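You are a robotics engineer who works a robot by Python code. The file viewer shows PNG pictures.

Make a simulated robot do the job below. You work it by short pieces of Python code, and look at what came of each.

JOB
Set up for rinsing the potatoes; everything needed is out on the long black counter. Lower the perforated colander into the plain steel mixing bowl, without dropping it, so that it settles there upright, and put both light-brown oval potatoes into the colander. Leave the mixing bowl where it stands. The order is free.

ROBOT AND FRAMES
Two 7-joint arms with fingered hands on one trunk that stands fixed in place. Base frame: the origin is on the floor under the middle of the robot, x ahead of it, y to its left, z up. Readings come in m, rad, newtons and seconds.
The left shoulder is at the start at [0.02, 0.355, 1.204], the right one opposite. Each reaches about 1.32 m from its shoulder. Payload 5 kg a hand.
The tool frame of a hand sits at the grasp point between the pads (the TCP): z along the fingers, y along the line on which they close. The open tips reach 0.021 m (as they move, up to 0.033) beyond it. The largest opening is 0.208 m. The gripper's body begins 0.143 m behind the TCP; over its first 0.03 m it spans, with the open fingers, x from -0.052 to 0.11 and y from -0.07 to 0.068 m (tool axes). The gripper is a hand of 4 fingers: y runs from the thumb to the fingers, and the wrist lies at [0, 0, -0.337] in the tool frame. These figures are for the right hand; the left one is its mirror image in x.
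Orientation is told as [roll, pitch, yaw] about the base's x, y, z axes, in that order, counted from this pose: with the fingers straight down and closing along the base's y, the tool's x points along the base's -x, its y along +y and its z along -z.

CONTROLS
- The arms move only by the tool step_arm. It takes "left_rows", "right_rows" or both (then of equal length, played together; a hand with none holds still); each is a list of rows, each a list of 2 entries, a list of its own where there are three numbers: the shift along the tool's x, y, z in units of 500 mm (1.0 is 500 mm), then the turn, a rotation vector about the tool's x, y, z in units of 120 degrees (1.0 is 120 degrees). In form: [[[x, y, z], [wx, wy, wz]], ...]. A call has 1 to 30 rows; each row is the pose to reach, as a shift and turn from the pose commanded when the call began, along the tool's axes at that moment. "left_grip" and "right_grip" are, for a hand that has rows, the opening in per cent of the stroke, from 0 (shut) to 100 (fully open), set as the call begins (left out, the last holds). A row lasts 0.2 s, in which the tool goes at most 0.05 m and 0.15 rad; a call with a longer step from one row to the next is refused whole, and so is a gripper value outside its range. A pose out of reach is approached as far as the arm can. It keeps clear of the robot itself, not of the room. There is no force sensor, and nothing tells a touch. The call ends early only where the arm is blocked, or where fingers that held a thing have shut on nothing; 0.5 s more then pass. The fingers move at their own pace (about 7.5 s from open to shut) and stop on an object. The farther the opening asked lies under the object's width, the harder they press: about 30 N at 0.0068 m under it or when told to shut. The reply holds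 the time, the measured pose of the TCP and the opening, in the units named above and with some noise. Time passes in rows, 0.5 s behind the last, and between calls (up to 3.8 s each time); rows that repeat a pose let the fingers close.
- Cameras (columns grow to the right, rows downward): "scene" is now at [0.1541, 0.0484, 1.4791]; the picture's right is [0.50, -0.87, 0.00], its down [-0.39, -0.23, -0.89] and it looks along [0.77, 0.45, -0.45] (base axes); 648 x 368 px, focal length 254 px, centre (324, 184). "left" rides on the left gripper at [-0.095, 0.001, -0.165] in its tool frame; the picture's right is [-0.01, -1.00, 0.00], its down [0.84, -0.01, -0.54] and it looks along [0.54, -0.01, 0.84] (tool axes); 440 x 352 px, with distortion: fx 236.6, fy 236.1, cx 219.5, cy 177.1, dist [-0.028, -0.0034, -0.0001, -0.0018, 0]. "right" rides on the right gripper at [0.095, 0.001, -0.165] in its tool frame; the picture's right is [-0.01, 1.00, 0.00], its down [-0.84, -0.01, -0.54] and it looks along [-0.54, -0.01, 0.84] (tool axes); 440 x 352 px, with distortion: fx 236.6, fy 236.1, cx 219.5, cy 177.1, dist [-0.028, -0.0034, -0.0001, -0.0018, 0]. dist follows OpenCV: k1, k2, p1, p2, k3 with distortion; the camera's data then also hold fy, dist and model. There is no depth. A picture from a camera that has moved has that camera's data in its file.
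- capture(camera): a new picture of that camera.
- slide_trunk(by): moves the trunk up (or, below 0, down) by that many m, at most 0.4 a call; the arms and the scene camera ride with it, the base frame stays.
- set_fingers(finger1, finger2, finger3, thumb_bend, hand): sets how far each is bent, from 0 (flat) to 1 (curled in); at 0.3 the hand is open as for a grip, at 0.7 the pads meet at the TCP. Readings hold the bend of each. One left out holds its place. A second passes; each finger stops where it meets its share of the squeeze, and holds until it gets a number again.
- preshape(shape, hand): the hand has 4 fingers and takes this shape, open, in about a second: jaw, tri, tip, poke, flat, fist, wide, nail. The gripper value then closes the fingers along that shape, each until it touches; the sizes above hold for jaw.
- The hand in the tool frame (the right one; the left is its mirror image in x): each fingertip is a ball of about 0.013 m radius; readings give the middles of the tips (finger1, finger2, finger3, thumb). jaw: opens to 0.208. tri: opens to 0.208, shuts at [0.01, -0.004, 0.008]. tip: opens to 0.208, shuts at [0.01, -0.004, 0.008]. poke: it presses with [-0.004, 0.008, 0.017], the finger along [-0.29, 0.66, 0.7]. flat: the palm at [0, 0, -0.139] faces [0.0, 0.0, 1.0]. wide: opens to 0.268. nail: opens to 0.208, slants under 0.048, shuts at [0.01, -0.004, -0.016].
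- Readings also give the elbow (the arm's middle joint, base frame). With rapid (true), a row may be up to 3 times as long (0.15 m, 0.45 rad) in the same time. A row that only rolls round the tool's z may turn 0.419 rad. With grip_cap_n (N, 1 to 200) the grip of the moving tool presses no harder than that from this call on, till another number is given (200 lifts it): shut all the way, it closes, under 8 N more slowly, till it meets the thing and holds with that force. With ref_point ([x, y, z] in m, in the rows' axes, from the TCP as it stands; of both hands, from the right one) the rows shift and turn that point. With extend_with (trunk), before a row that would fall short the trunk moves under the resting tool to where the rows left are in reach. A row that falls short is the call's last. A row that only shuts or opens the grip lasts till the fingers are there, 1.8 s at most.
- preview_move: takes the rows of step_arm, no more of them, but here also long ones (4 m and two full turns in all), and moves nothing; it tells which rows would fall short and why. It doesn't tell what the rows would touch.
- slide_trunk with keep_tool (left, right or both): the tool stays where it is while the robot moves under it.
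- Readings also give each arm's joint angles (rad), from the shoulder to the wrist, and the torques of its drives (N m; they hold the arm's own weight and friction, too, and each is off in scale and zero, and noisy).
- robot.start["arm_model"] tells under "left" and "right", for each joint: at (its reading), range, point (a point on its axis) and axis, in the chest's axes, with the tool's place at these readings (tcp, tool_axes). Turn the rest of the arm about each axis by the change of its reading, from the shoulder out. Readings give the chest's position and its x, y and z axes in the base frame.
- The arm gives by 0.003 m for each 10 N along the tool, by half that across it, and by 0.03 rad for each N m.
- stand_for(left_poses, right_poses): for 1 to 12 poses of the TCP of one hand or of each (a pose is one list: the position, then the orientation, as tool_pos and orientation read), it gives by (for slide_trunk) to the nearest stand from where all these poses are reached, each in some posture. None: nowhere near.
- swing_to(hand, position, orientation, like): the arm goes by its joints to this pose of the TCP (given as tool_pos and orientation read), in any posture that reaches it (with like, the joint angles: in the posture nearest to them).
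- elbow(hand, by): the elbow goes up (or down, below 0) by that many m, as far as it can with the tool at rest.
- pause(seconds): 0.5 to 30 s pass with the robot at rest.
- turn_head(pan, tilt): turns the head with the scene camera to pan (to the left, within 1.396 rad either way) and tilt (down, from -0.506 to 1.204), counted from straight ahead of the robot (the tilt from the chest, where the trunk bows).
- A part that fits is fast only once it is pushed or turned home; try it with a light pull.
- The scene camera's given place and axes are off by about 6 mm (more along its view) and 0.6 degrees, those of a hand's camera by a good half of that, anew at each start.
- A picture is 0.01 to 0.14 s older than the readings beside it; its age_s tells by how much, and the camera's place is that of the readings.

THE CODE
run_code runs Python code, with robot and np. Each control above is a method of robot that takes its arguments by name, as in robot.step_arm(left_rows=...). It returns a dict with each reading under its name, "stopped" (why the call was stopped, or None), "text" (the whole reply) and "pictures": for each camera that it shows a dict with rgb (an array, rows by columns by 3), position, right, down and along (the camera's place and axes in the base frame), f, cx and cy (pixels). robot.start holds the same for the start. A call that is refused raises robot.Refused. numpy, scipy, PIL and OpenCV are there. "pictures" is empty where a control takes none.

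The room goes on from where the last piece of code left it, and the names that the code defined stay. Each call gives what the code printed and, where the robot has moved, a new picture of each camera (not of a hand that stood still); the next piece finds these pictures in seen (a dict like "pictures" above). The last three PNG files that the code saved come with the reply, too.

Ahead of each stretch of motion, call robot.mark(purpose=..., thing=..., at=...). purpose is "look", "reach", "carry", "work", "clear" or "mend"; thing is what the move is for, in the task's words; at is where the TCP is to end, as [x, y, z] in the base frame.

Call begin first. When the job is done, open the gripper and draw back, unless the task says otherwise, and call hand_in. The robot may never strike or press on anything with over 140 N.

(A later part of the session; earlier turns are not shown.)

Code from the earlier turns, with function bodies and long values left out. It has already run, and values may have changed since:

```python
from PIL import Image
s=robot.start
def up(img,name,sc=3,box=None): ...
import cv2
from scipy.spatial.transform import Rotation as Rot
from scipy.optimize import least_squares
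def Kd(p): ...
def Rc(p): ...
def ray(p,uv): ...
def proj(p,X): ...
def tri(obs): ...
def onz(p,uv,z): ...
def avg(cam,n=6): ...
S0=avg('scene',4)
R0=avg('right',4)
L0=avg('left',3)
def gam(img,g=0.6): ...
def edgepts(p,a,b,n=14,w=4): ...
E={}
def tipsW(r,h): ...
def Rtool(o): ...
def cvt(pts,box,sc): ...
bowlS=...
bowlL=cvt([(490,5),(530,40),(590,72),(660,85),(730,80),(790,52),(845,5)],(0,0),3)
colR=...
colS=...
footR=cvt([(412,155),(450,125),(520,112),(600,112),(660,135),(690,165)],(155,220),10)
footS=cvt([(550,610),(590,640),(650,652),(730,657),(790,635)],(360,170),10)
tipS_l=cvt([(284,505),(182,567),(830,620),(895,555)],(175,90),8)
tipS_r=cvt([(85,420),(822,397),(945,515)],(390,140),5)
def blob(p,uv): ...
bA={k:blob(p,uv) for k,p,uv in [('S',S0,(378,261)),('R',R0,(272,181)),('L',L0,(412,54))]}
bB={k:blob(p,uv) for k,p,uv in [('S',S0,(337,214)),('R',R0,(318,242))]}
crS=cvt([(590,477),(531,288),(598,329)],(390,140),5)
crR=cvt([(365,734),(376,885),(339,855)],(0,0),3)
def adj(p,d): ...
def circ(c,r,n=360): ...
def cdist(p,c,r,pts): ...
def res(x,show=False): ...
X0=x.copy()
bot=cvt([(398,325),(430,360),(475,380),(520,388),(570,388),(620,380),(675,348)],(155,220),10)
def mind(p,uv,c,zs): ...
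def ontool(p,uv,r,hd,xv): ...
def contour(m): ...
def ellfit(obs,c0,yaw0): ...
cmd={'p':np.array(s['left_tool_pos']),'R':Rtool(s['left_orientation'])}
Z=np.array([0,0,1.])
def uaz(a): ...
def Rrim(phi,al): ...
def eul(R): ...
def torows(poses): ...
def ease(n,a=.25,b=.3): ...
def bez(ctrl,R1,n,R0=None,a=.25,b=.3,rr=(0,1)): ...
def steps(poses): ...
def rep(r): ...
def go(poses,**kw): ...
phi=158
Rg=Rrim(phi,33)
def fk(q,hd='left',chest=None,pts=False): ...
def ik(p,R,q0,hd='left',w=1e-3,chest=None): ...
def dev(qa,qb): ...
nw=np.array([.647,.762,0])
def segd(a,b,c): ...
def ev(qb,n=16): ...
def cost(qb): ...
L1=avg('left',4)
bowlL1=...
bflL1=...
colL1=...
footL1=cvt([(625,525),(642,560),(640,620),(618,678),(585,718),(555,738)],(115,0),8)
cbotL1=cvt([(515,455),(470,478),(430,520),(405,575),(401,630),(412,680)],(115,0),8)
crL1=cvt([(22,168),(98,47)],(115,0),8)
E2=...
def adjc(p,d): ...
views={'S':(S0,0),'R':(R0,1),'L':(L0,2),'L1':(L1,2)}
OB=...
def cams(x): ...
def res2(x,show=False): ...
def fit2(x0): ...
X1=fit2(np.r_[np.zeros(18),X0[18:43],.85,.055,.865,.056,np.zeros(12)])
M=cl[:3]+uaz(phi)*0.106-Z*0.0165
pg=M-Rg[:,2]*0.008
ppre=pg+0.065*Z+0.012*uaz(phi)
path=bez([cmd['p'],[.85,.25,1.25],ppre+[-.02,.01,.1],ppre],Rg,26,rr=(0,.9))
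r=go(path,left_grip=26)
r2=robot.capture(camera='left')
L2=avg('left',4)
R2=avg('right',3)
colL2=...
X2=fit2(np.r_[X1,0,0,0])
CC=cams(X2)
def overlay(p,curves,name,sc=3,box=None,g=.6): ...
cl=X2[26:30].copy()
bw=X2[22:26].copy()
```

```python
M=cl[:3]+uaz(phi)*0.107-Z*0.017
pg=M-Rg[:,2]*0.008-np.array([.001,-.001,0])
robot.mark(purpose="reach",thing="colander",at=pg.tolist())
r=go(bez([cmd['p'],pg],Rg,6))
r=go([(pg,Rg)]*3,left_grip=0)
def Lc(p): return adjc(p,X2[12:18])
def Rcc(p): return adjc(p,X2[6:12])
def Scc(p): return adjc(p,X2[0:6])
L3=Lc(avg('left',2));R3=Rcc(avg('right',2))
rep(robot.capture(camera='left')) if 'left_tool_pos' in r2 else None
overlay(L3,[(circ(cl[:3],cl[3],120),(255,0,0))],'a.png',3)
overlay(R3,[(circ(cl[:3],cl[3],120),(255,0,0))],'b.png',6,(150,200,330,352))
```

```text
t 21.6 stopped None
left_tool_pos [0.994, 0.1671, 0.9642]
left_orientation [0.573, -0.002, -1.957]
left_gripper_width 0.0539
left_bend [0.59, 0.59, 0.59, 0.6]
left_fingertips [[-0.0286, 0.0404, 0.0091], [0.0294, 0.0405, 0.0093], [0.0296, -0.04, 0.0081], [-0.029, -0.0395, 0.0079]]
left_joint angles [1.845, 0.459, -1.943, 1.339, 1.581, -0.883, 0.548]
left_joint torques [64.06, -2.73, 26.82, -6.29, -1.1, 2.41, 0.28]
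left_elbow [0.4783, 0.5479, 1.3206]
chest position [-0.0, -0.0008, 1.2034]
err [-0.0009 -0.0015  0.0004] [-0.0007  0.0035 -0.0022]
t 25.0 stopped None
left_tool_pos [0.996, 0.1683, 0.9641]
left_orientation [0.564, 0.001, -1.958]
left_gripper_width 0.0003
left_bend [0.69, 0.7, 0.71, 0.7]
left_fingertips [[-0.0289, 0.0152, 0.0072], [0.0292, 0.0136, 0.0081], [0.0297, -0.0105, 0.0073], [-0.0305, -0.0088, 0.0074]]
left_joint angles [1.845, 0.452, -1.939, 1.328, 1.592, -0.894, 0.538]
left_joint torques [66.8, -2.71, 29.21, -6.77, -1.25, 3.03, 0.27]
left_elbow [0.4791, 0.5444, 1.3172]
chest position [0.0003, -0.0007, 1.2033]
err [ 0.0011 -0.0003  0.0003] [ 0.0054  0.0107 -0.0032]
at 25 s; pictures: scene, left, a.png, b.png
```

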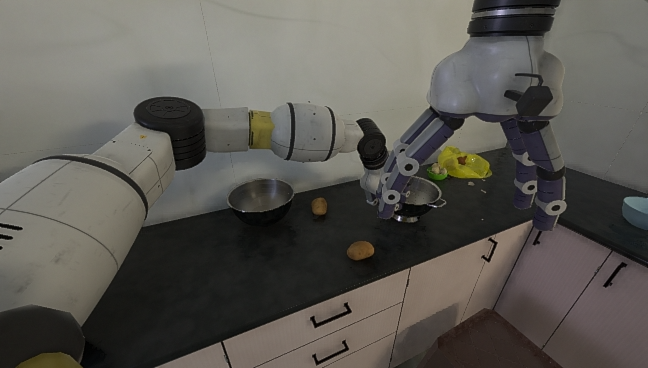

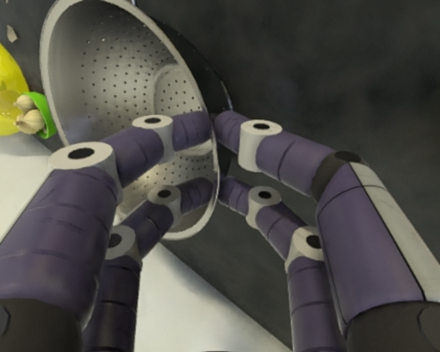

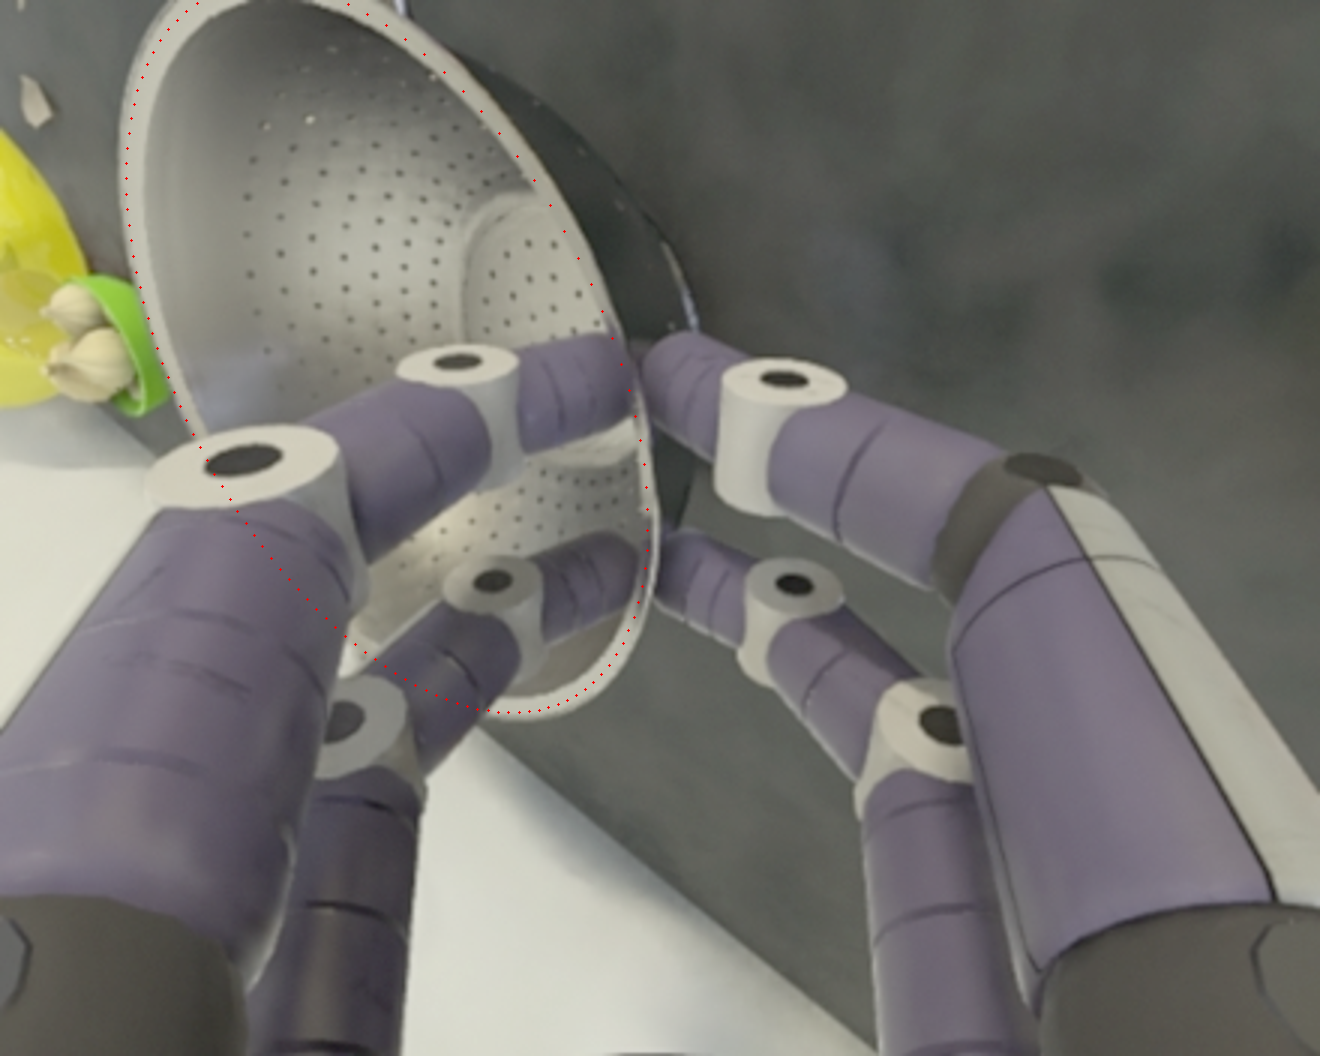

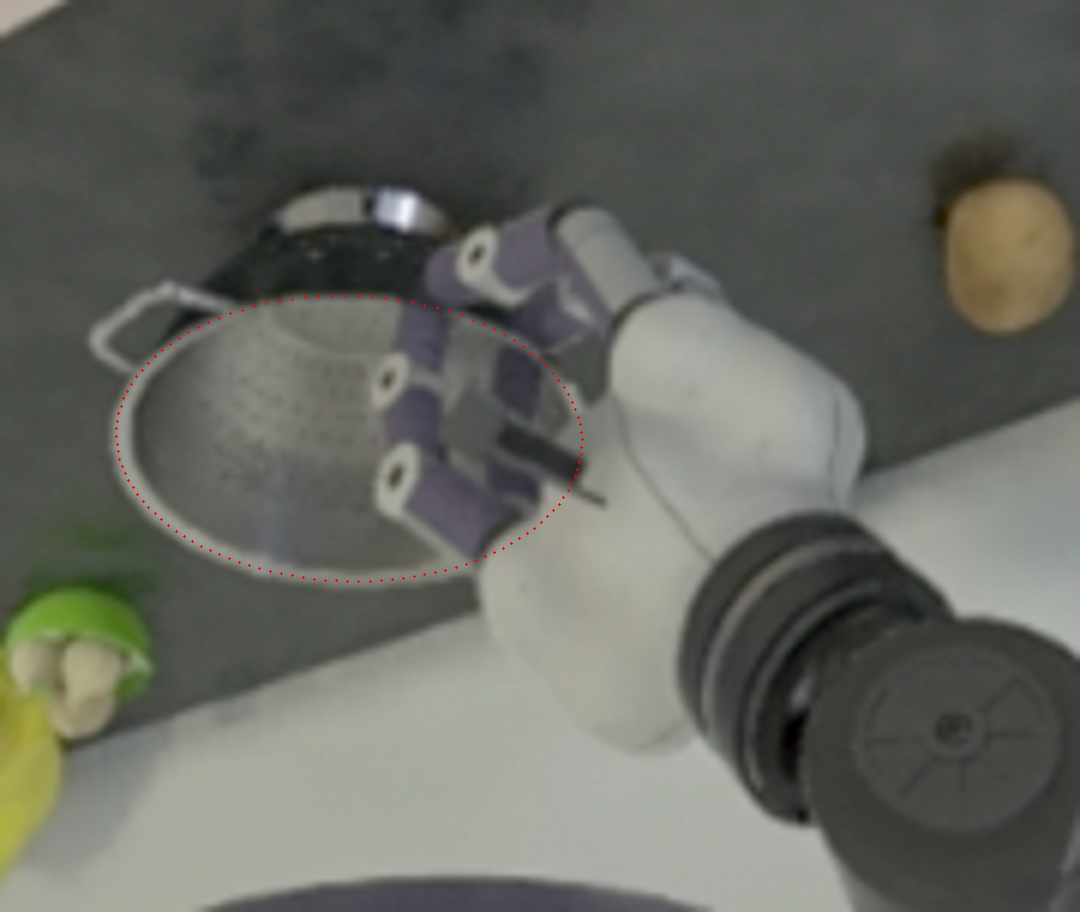

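```python
phi2=205
pend=bw[:3]+uaz(phi2)*.111+Z*.03
robot.mark(purpose="carry",thing="colander",at=pend.tolist())
r=go(bez([pg,pg+.04*Z],Rg,6,a=.5))
L4=Lc(avg('left',2));R4=Rcc(avg('right',2))
overlay(L4,[(circ(cl[:3]+.04*Z,cl[3],120),(255,0,0))],'a.png',3)
overlay(R4,[(circ(cl[:3]+.04*Z,cl[3],120),(255,0,0))],'b.png',6,(150,200,330,352))
```

```text
t 27.4 stopped None
left_tool_pos [0.9941, 0.1677, 1.0031]
left_orientation [0.575, 0.001, -1.957]
left_gripper_width 0.0
left_bend [0.69, 0.7, 0.71, 0.7]
left_fingertips [[-0.0289, 0.0152, 0.0072], [0.0291, 0.0126, 0.0084], [0.0297, -0.0105, 0.0073], [-0.0295, -0.0083, 0.0071]]
left_joint angles [1.883, 0.459, -1.923, 1.332, 1.614, -0.923, 0.525]
left_joint torques [66.96, -2.07, 29.38, -7.31, -1.54, 3.41, 0.27]
left_elbow [0.4749, 0.5513, 1.3353]
chest position [0.0004, -0.0006, 1.2028]
err [-0.0008 -0.0009 -0.0007] [ 0.0013  0.0005 -0.0022]
at 27 s; pictures: scene, left, a.png, b.png
```

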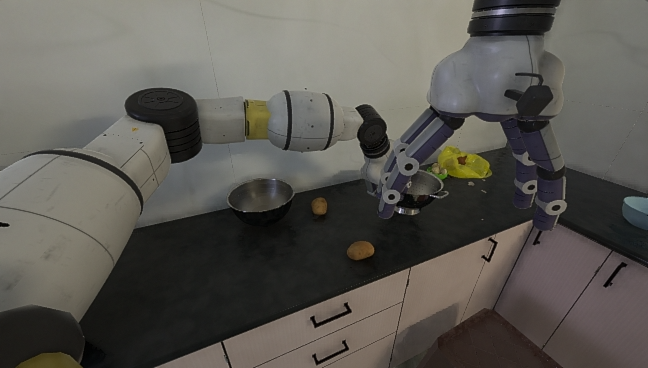

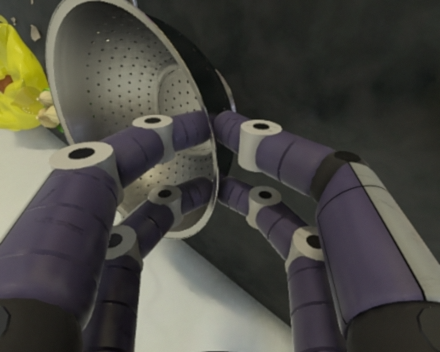

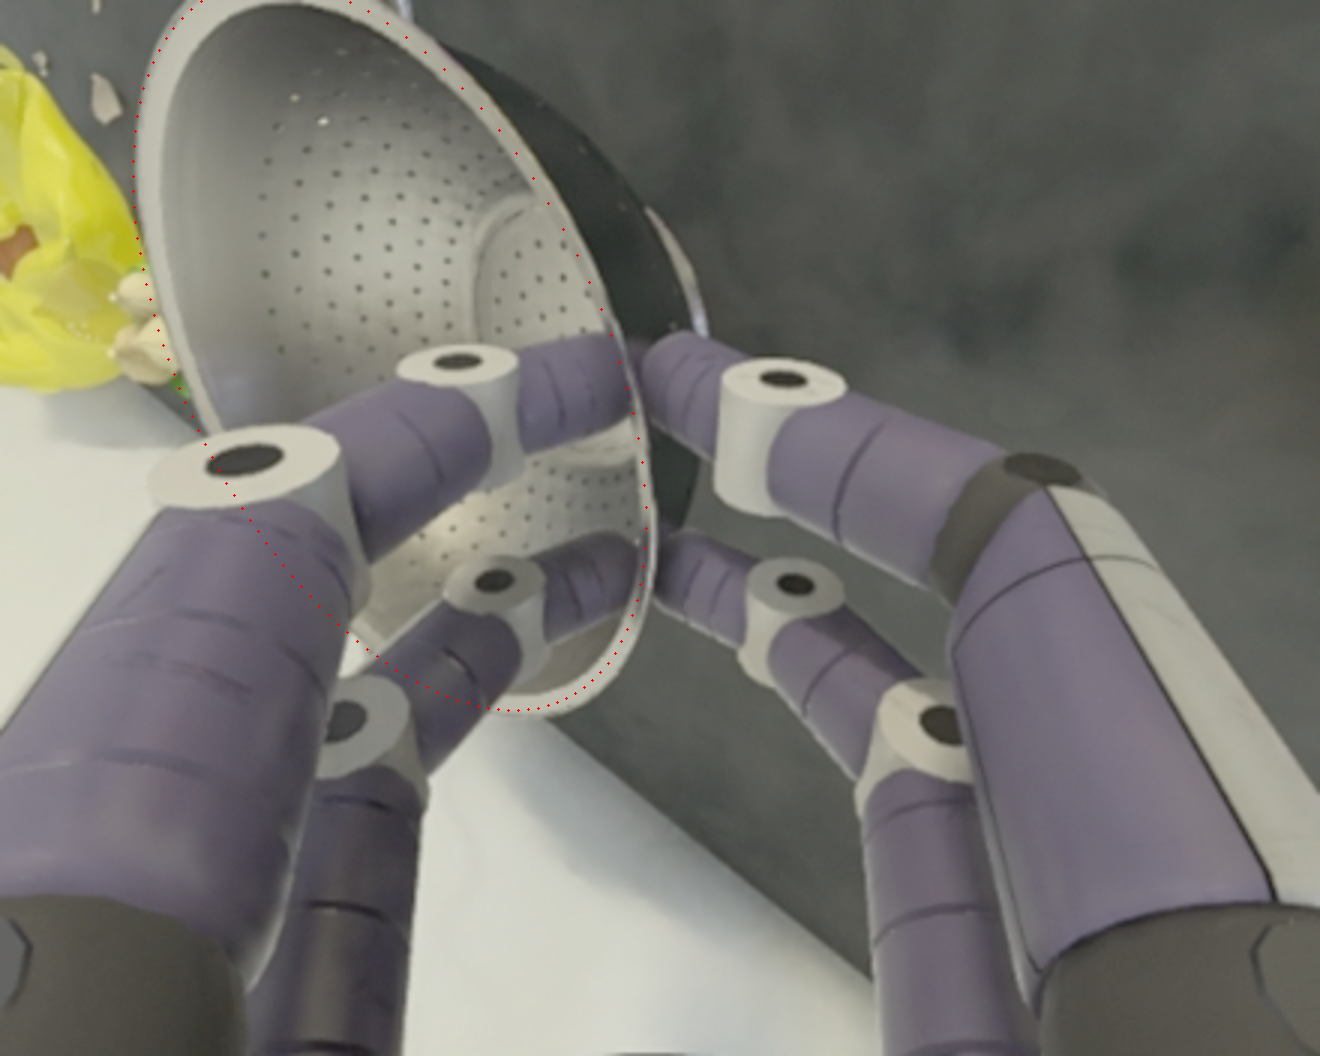

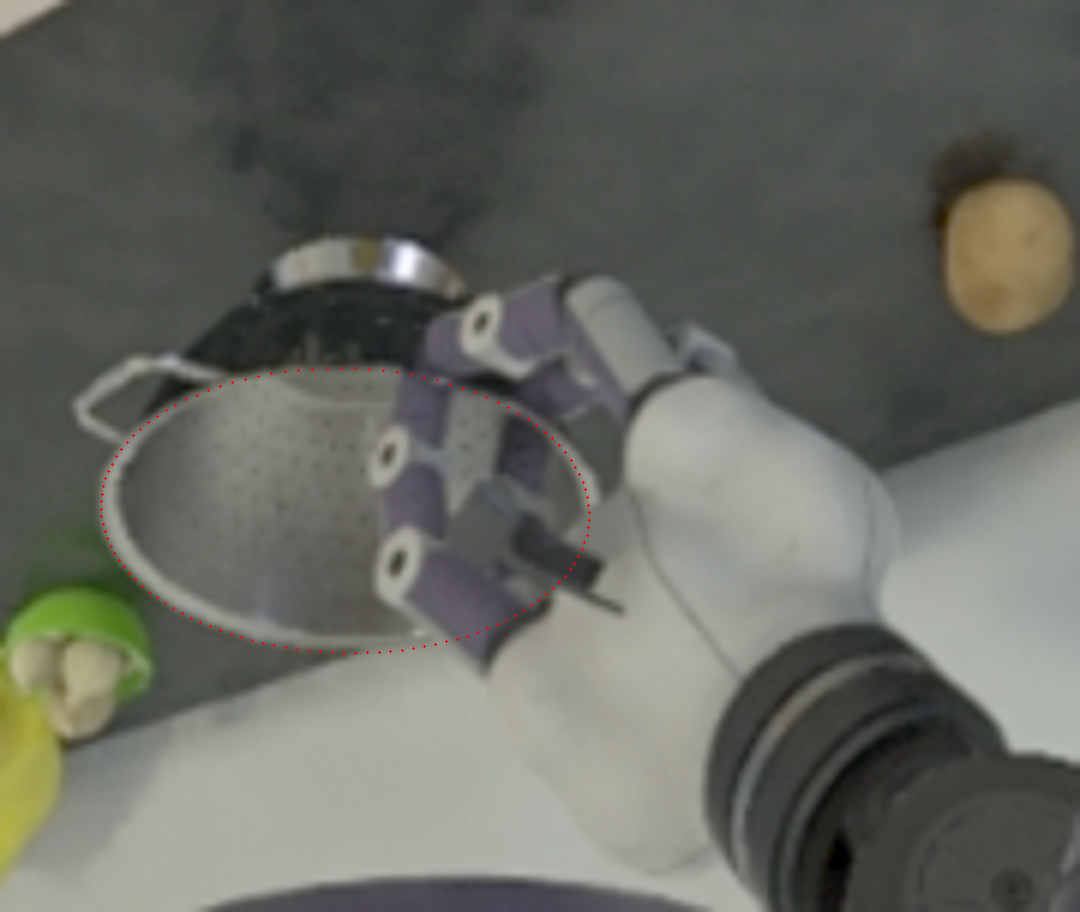

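```python
def circ3(c,n,r,k=120):
    n=n/np.linalg.norm(n);a=np.cross([0,1.,0],n);a/=np.linalg.norm(a);b=np.cross(n,a);t=np.linspace(0,2*np.pi,k)
    return c+r*(np.cos(t)[:,None]*a+np.sin(t)[:,None]*b)
def pdist(C,pts):
    A=C[:-1];D=C[1:]-A;out=[]
    for u in pts:
        t=np.clip(((u-A)*D).sum(1)/(D*D).sum(1),0,1);e=u-(A+D*t[:,None]);i=np.argmin((e*e).sum(1))
        out.append((D[i,0]*e[i,1]-D[i,1]*e[i,0])/np.linalg.norm(D[i]))
    return np.array(out)
def fitcol(obs,c0,rad=None):
    rad=cl[3] if rad is None else rad
    fn=lambda y:np.concatenate([pdist(proj(p,circ3(y[:3],np.array([y[3],y[4],1.]),rad)),v) for p,v in obs])
    f=least_squares(fn,[*c0,0,0],x_scale=.01);n=np.array([*f.x[3:],1]);return f.x[:3],n/np.linalg.norm(n),f.fun.std()
pL=cvt([(205,8),(172,50),(152,125),(150,200),(160,285),(183,360),(208,418),(345,5),(400,33),(450,75),(510,145),(560,222),(600,297),(640,420),(651,500),(650,570),(633,635),(605,683),(565,707),(525,708)],(0,0),3)
pR=cvt([(113,500),(122,450),(160,412),(220,385),(330,370),(135,550),(190,598),(260,630),(340,643),(410,638),(590,490)],(150,200),6)
c4,n4,e=fitcol([(L4,pL),(R4,pR)],cl[:3]+.04*Z);print(c4,n4,e)
print(fitcol([(L4,pL)],cl[:3]+.04*Z))
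Rm=Rtool(r['left_orientation']);pm=np.array(r['left_tool_pos'])
cT=Rm.T@(c4-pm);nT=Rm.T@n4;print(cT,nT)
for t in tipsW(r,'left'):
    d=t-c4;print('tip depth',-d@n4,'r',np.linalg.norm(d-(d@n4)*n4))
phi2=192
Rp=Rrim(phi2,33)
pab=np.array([*bw[:2],1.075])-Rp@cT
path=bez([cmd['p'],cmd['p']+[-.01,.02,.17],pab+[.07,-.2,.11],pab+[0,0,.12],pab],Rp,28,a=.3,b=.4,rr=(.08,.85))
print(steps(path),pab,Rp@nT)
for p,R in path[1::2]:
    c=p+R@cT;print(c,round(np.linalg.norm(c[:2]-bw[:2]),3),round(c[2]-.125-bw[2],3),round(1.159-c@nw,3))
print(robot.preview_move(left_rows=torows(path))['text'])
```

```text
[1.0971 0.1279 1.012 ] [0.028  0.0059 0.9996] 0.5748692119924879
(array([1.0972, 0.1279, 1.012 ]), array([0.0274, 0.0069, 0.9996]), np.float64(0.5097428950363067))
[0.002  0.0975 0.0526] [ 0.017   0.5635 -0.8259]
tip depth 0.0094260847160225 r 0.09847483538737112
tip depth 0.010895612942140991 r 0.09887282711241341
tip depth 0.02299363298132599 r 0.11812349766273224
tip depth 0.022595861042051985 r 0.11722828841358143
(np.float64(0.030738042266496613), 0.036889720413053995) [0.7039 0.6121 1.066 ] [0.0187 0.0214 0.9996]
[1.097  0.1308 1.0241] 0.581 -0.076 0.35
[1.0902 0.1398 1.0545] 0.57 -0.045 0.347
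[1.0725 0.169  1.0925] 0.536 -0.007 0.336
[1.0436 0.2151 1.1244] 0.481 0.025 0.32
[1.01   0.2685 1.1461] 0.419 0.047 0.301
[0.9755 0.3247 1.1599] 0.353 0.06 0.28
[0.9411 0.3828 1.1678] 0.285 0.068 0.258
[0.9074 0.4423 1.1704] 0.217 0.071 0.235
[0.875  0.5028 1.1673] 0.148 0.068 0.21
[0.846  0.5607 1.1567] 0.084 0.057 0.184
[0.8246 0.606  1.1364] 0.034 0.037 0.164
[0.8141 0.6302 1.1075] 0.007 0.008 0.152
[0.8117 0.6366 1.0836] 0.0 -0.016 0.149
[0.8115 0.637  1.075 ] 0.0 -0.025 0.149
every row is in reach
left fingertips at the last pose, as now bent (base frame): [[0.727, 0.587, 1.067], [0.713, 0.644, 1.066], [0.693, 0.639, 1.054], [0.707, 0.582, 1.056]]
at 27 s; pictures: scene
```

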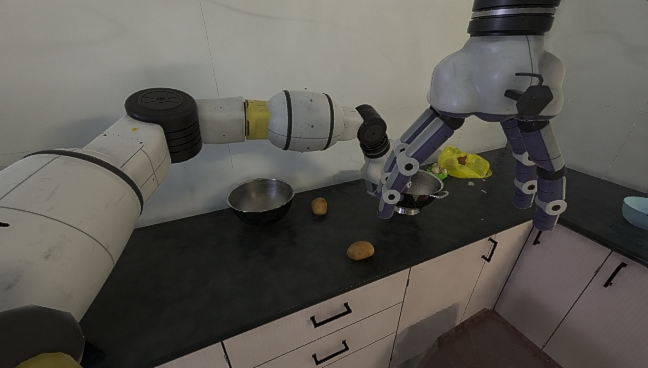

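```python
robot.mark(purpose="carry",thing="colander",at=(pab-.06*Z).tolist())
r=go(path)
L5=Lc(avg('left',2));S5=Scc(avg('scene',3))
Rm=Rtool(r['left_orientation']);pm=np.array(r['left_tool_pos'])
cv=[(circ3(pm+Rm@cT,Rm@nT,cl[3]),(255,0,0)),(circ(bw[:3],bw[3],120),(0,255,0))]
overlay(L5,cv,'a.png',3)
overlay(S5,cv,'b.png',9,(200,130,330,240))
```

```text
t 33.2 stopped None
left_tool_pos [0.7029, 0.6121, 1.067]
left_orientation [0.577, -0.003, -1.364]
left_gripper_width 0.0
left_bend [0.69, 0.7, 0.71, 0.7]
left_fingertips [[-0.0289, 0.0152, 0.0072], [0.0291, 0.0126, 0.0084], [0.0297, -0.0105, 0.0073], [-0.0295, -0.0083, 0.0071]]
left_joint angles [2.316, 1.34, -2.098, 2.063, 1.351, -1.316, 0.935]
left_joint torques [34.66, -28.14, 30.4, -3.51, -2.79, 2.44, 0.24]
left_elbow [0.1427, 0.844, 1.2878]
chest position [0.0002, -0.0006, 1.2036]
err [-0.001 -0.     0.001] [-0.0027 -0.0016 -0.0026]
at 33 s; pictures: scene, left, a.png, b.png
```

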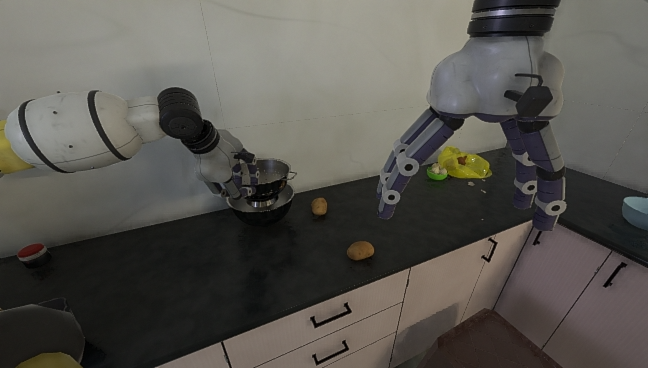

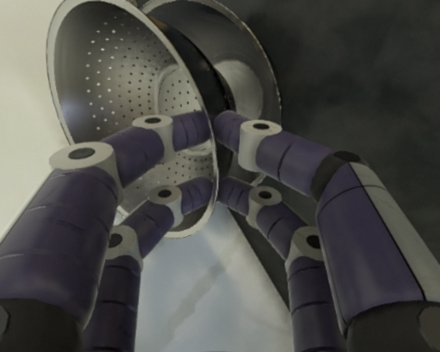

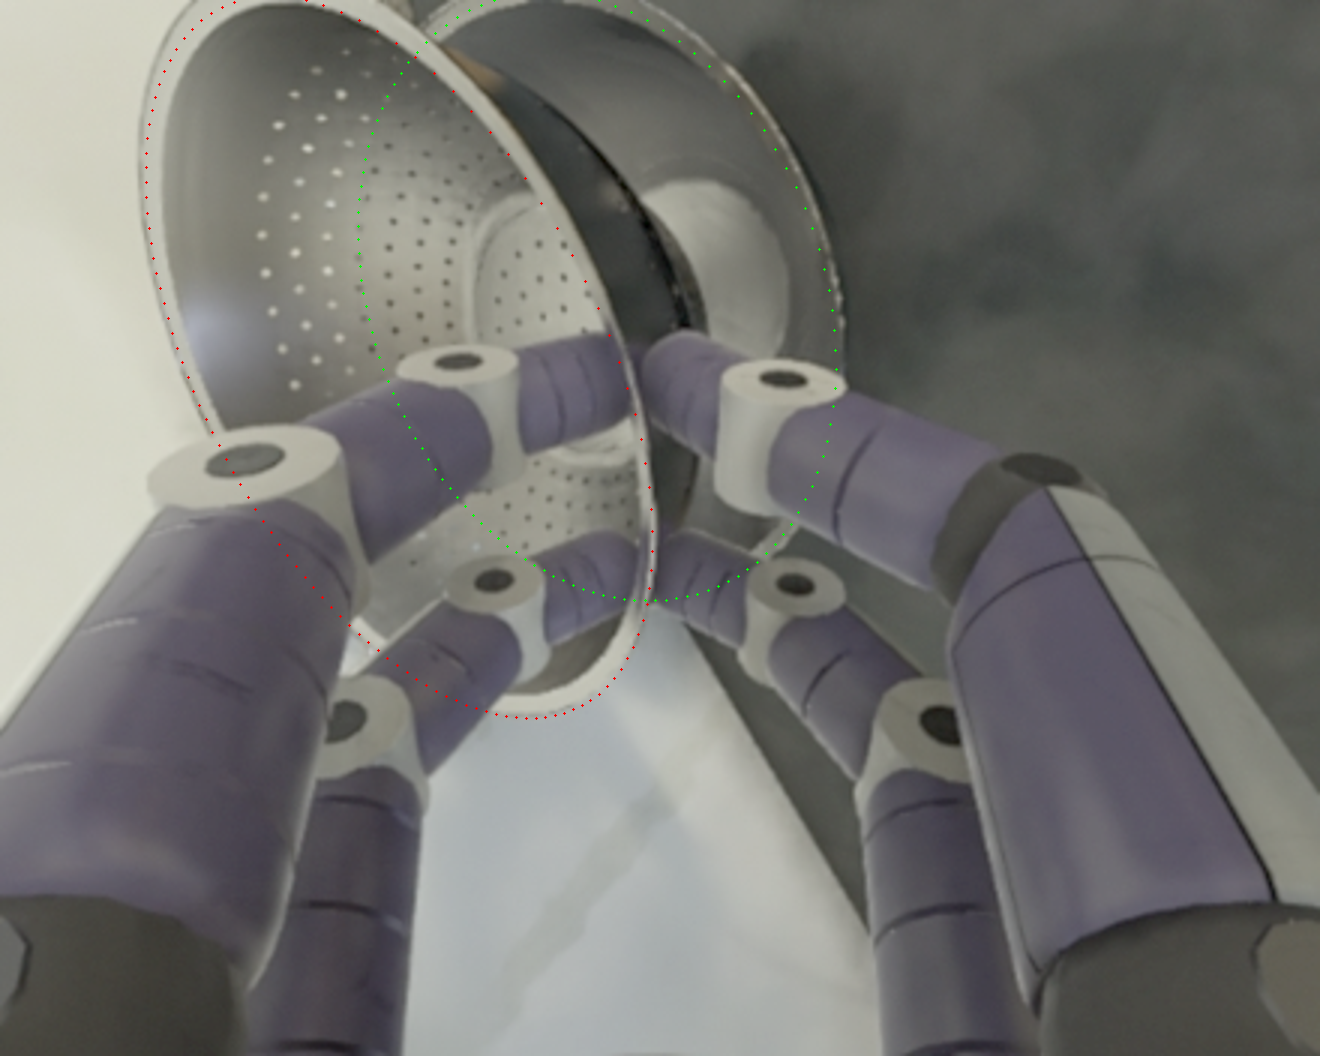

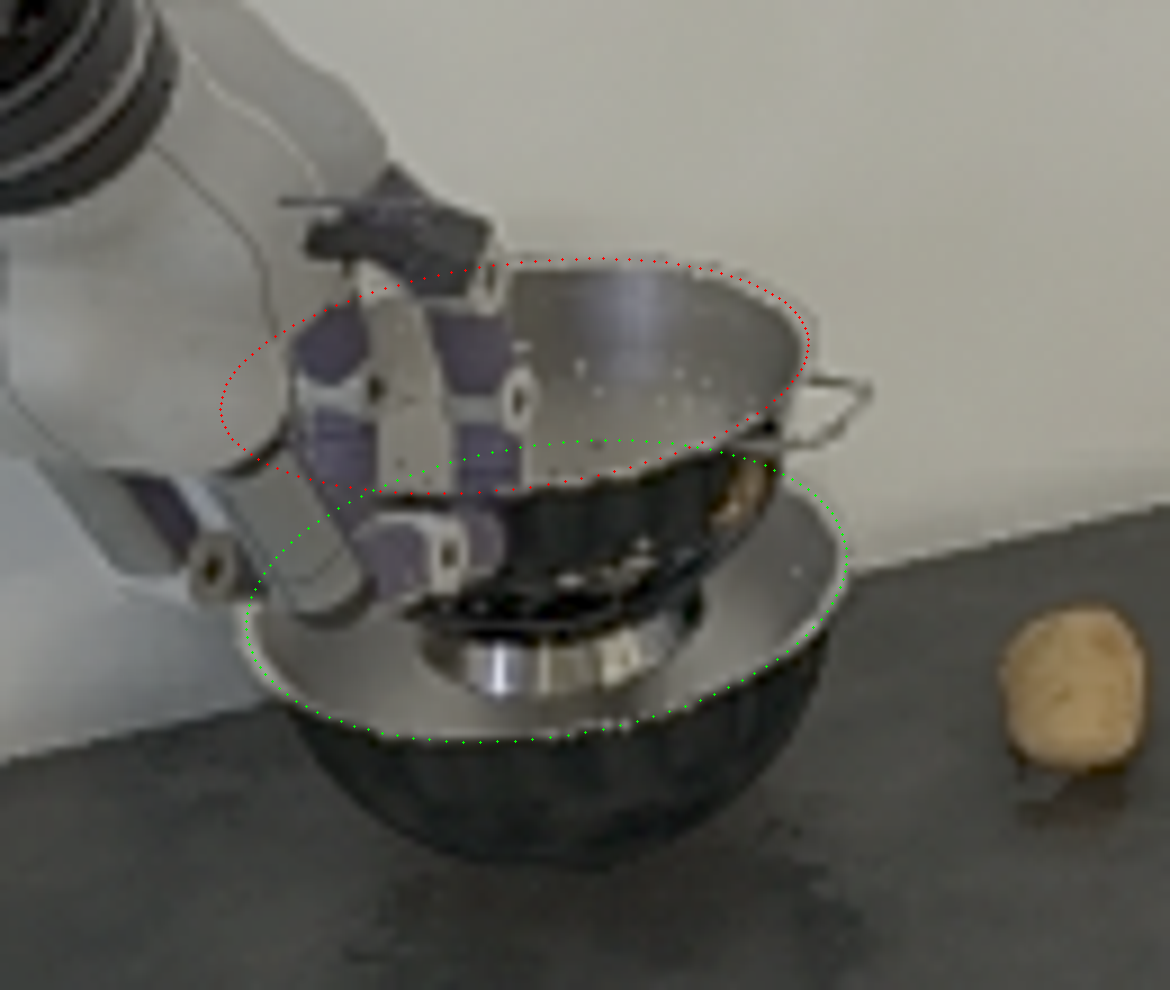

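```python
bowlL5=cvt([(440,25),(470,5),(640,8),(700,48),(745,88),(785,148),(815,210),(835,280),(842,340),(790,530),(760,557)],(0,0),3)
f=least_squares(lambda y:cdist(L5,[y[0],y[1],bw[2]],bw[3],bowlL5),bw[:2]);print('bowl from here',f.x,bw[:2])
bxy=(f.x+bw[:2])/2
u=uaz(phi2);tau=np.radians(8);nd=-u*np.sin(tau)+Z*np.cos(tau)
ax=np.cross(Rp@nT,nd);Rf=Rot.from_rotvec(ax/np.linalg.norm(ax)*np.arcsin(np.linalg.norm(ax))).as_matrix()@Rp
cf=np.array([*bxy,bw[2]+.0195])-u*.005
pf=cf-Rf@cT
tips=pf+np.array(r['left_fingertips'])@Rf.T
print(pf,[(round(np.linalg.norm(t[:2]-bxy),4),round(t[2]-bw[2],4)) for t in tips])
robot.mark(purpose="carry",thing="colander",at=pf.tolist())
r=go(bez([cmd['p'],pf],Rf,11,a=.2,b=.65,rr=(0,.9)))
L6=Lc(avg('left',2));S6=Scc(avg('scene',3))
Rm=Rtool(r['left_orientation']);pm=np.array(r['left_tool_pos'])
cv=[(circ3(pm+Rm@cT,Rm@nT,cl[3]),(255,0,0)),(circ(bw[:3],bw[3],120),(0,255,0))]
overlay(L6,cv,'a.png',3)
overlay(S6,cv,'b.png',9,(200,130,330,240))
```

```text
bowl from here [0.81   0.6347] [0.8115 0.637 ]
[0.7077 0.6122 0.998 ] [(np.float64(0.0941), np.float64(0.0232)), (np.float64(0.0946), np.float64(0.0219)), (np.float64(0.1153), np.float64(0.0127)), (np.float64(0.1144), np.float64(0.0129))]
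t 35.6 stopped None
left_tool_pos [0.7077, 0.6127, 0.9977]
left_orientation [0.461, 0.02, -1.362]
left_gripper_width 0.0
left_bend [0.69, 0.7, 0.71, 0.7]
left_fingertips [[-0.0289, 0.0152, 0.0072], [0.0291, 0.0126, 0.0084], [0.0297, -0.0105, 0.0073], [-0.029, -0.009, 0.0066]]
left_joint angles [2.25, 1.286, -2.155, 2.002, 1.386, -1.285, 0.922]
left_joint torques [37.33, -26.25, 30.39, -2.56, -2.41, 1.87, 0.29]
left_elbow [0.17, 0.8355, 1.2959]
chest position [0.0002, -0.0005, 1.2035]
err [-0.      0.0005 -0.0003] [ 0.0036 -0.0012  0.0027]
at 36 s; pictures: scene, left, a.png, b.png
```

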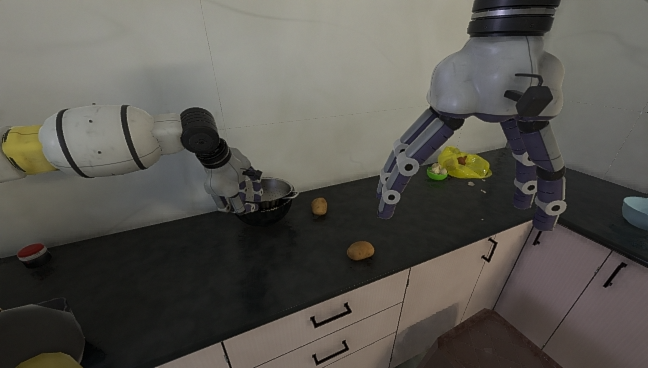

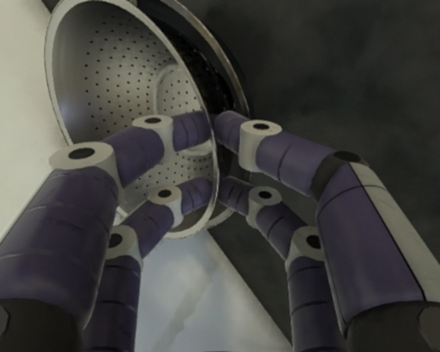

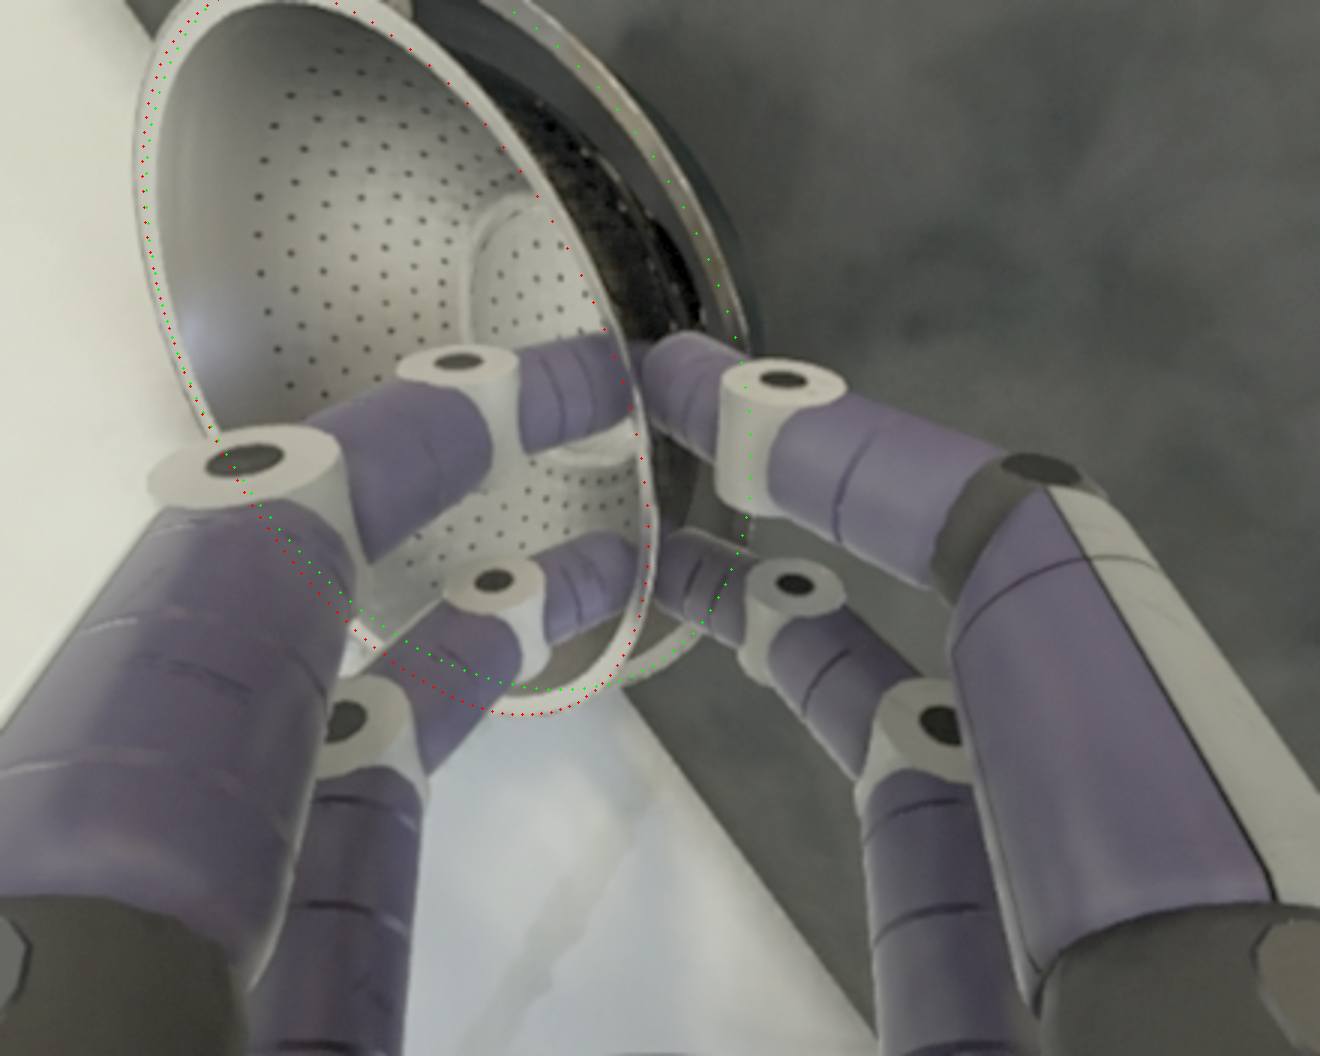

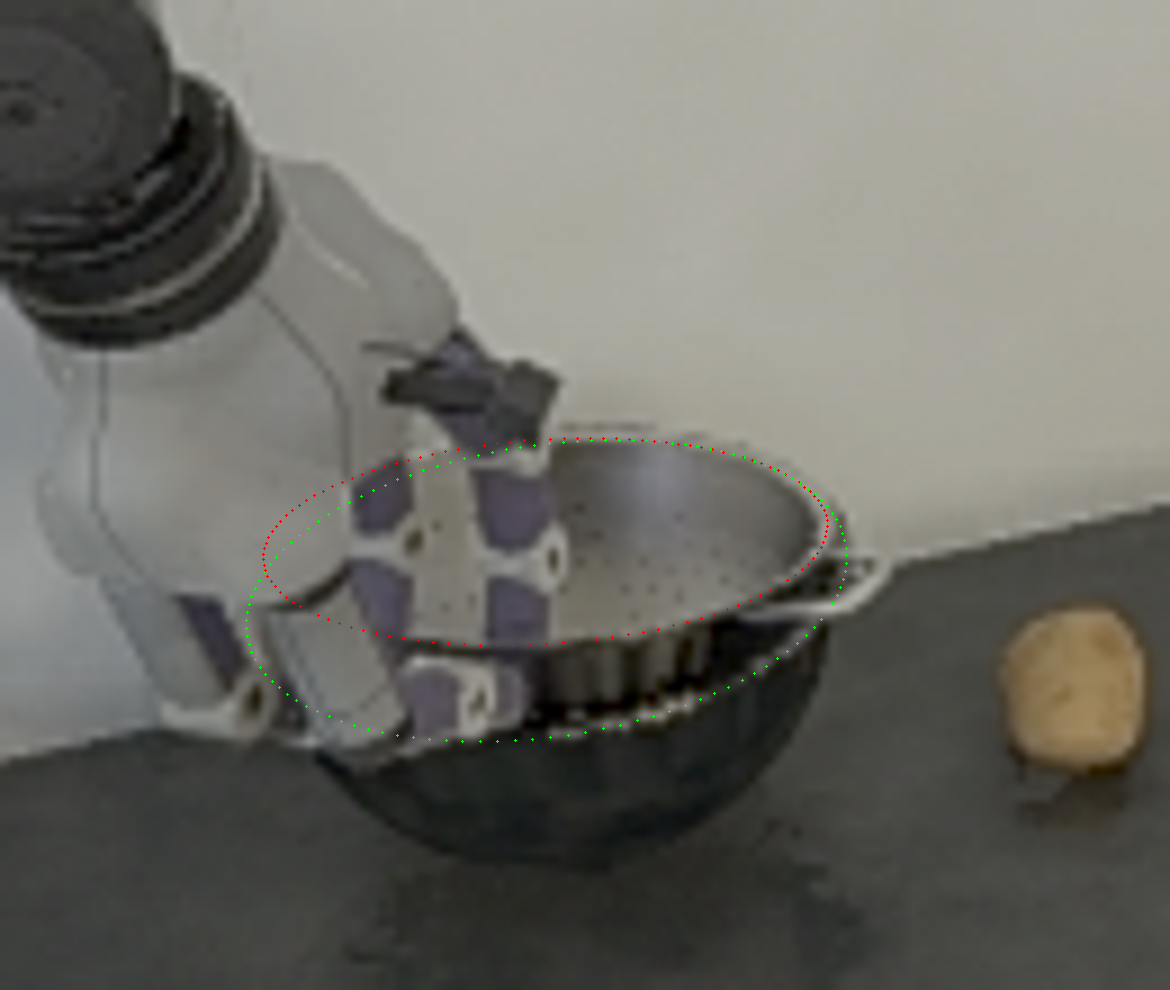

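```python
robot.mark(purpose="clear",thing="colander",at=(pf+.016*Z).tolist())
dz=[.0005,.002,.0035,.005,.0068,.0085,.010,.0115,.013,.0145,.016]
r=go([(pf+d*Z,Rf) for d in dz],left_grip=26)
L7=Lc(avg('left',2));S7=Scc(avg('scene',3))
cv=[(circ(bw[:3]+.008*Z,cl[3],120),(255,0,0)),(circ(bw[:3],bw[3],120),(0,255,0))]
overlay(L7,cv,'a.png',3)
overlay(S7,cv,'b.png',9,(200,130,330,240))
```

```text
t 39.3 stopped None
left_tool_pos [0.7065, 0.6138, 1.0148]
left_orientation [0.461, 0.02, -1.362]
left_gripper_width 0.0548
left_bend [0.59, 0.59, 0.6, 0.6]
left_fingertips [[-0.0288, 0.0399, 0.008], [0.0286, 0.0404, 0.008], [0.0289, -0.0405, 0.0086], [-0.0299, -0.0408, 0.0083]]
left_joint angles [2.26, 1.283, -2.136, 1.993, 1.405, -1.309, 0.911]
left_joint torques [34.6, -26.23, 27.43, -2.57, -1.6, 1.19, 0.29]
left_elbow [0.1691, 0.8354, 1.301]
chest position [0.0001, -0.0007, 1.2035]
err [-0.0012  0.0016  0.0008] [ 0.0036 -0.0012  0.0027]
at 39 s; pictures: scene, left, a.png, b.png
```

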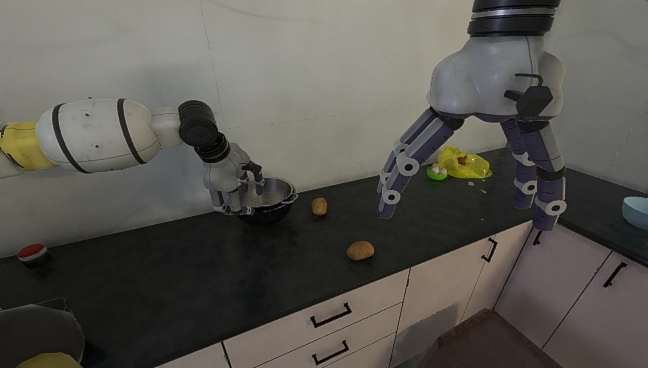

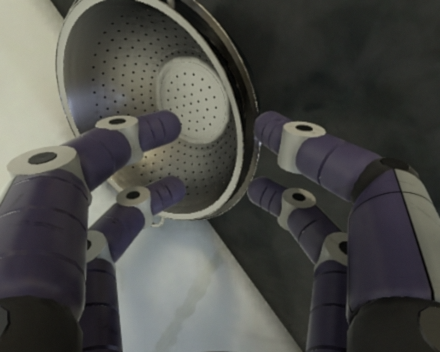

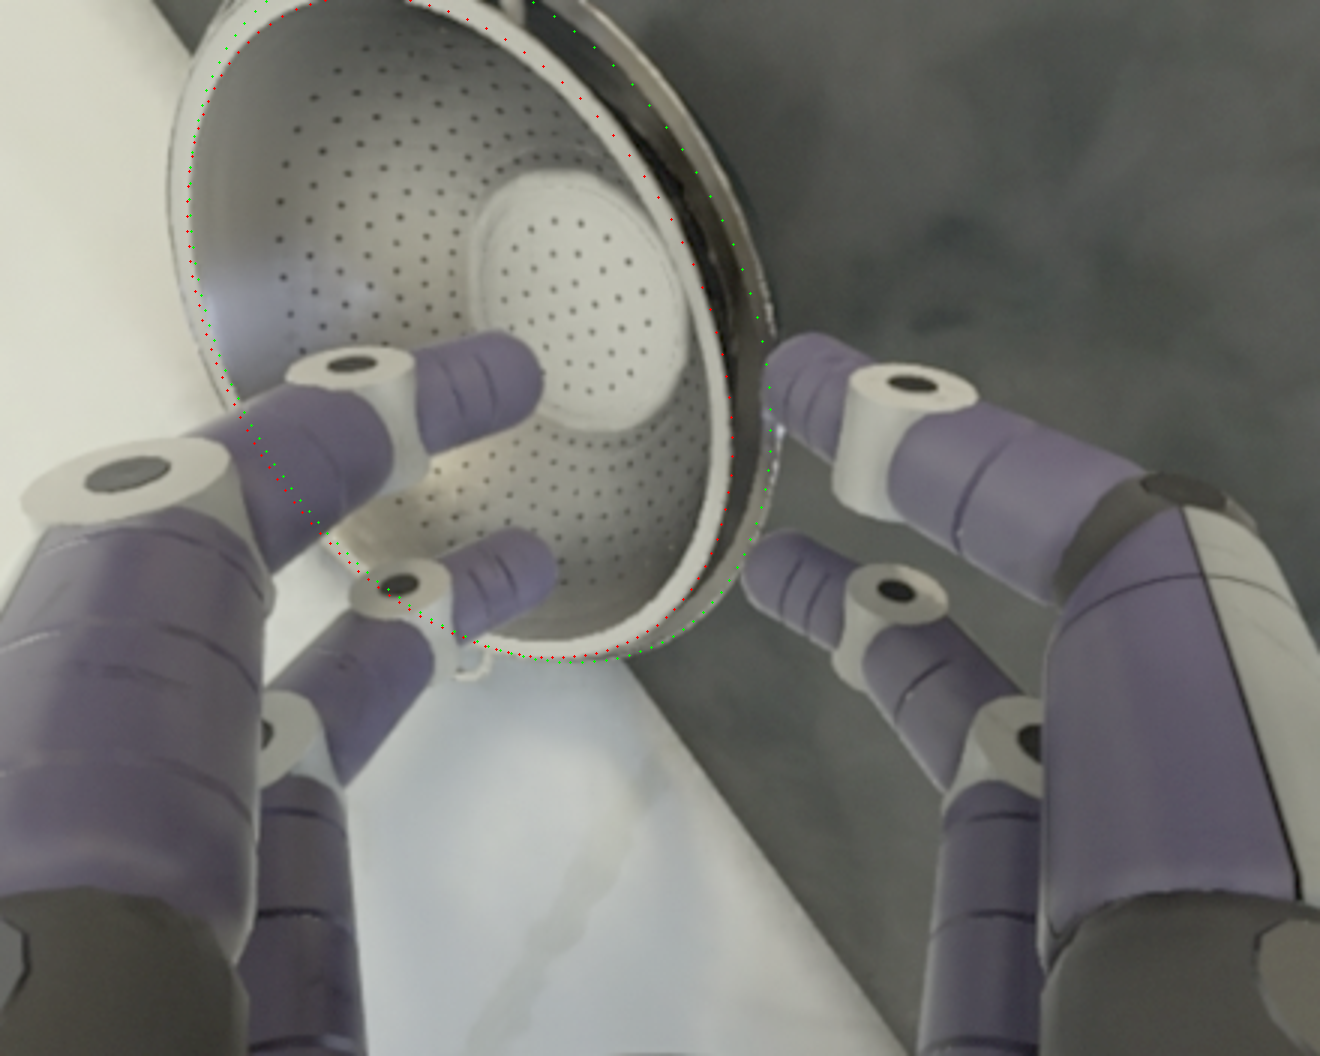

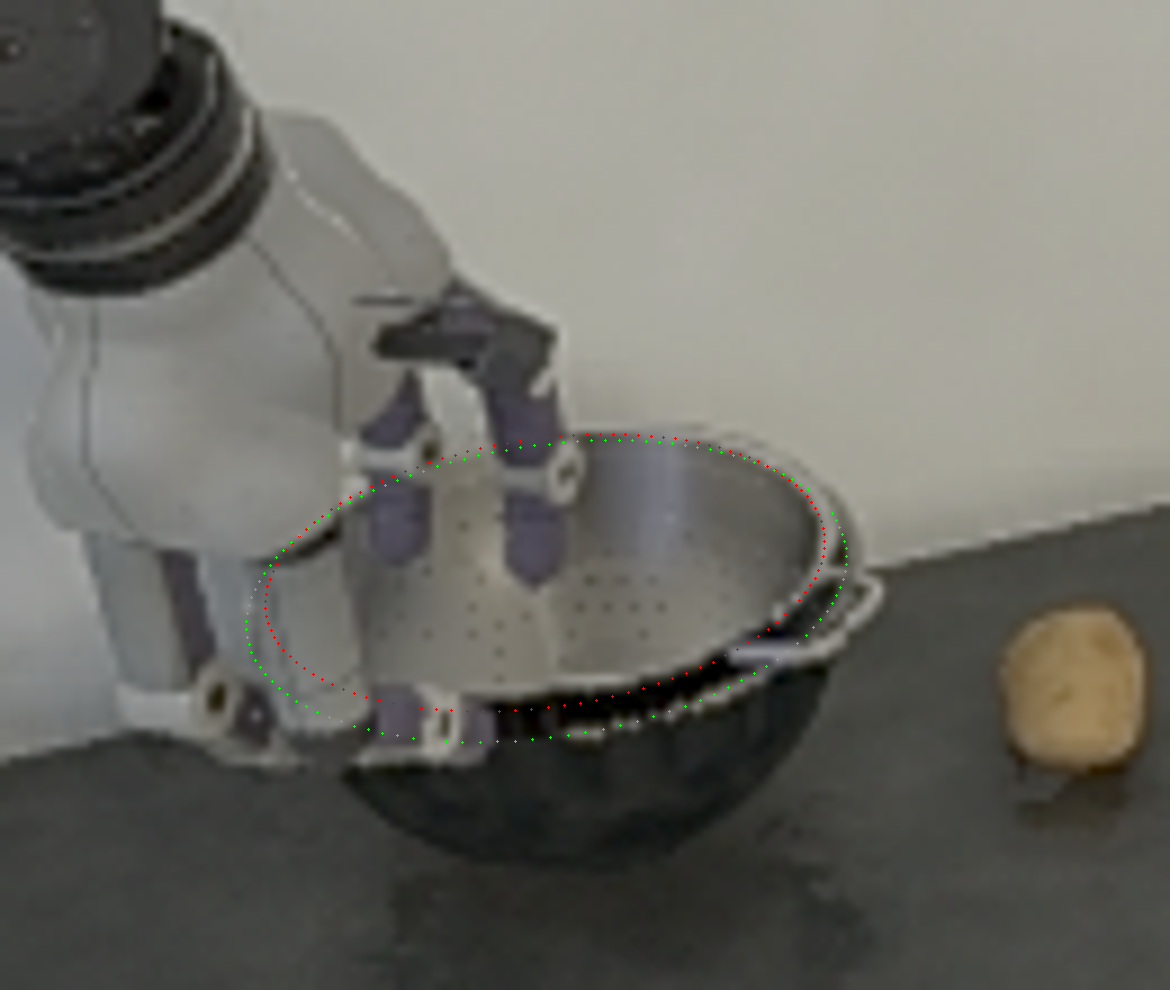

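```python
pL=cvt([(265,12),(218,62),(188,130),(181,200),(190,280),(212,355),(236,405),(430,0),(490,22),(560,75),(620,145),(670,230),(703,315),(719,400),(719,480),(703,550),(675,600),(625,638),(560,651),(500,643),(335,545),(362,570)],(0,0),3)
pS=cvt([(500,697),(570,690),(650,673),(720,650),(780,615),(820,570),(828,530),(805,485),(750,450),(680,435),(610,433)],(200,130),9)
c7,n7,e=fitcol([(L7,pL),(S7,pS)],bw[:3]+.008*Z);print(c7,n7,np.degrees(np.arccos(n7[2])),e)
c,n,e=fitcol([(L7,pL)],bw[:3]+.008*Z);print(c,n,np.degrees(np.arccos(n[2])),e)
bL=cvt([(575,3),(630,55),(680,120),(725,195),(757,270),(772,335),(778,430),(765,505),(725,585),(690,620),(645,647),(228,15),(205,45)],(0,0),3)
bS=cvt([(590,733),(660,718),(730,692),(855,550),(830,495),(790,462)],(200,130),9)
print(fitcol([(L7,bL),(S7,bS)],bw[:3],bw[3]),bw)
```

```text
[0.8137 0.6348 0.9836] [0.0135 0.0101 0.9999] 0.9645715163567672 0.5559524115370136
[0.814  0.6349 0.9832] [0.0113 0.0079 0.9999] 0.7888343794363307 0.5800930380884712
(array([0.8105, 0.6319, 0.9781]), array([-0.0187, -0.0128,  0.9997]), np.float64(0.3721622667372635)) [0.8115 0.637  0.9746 0.1262]
at 39 s; pictures: none, as the robot has not moved
```

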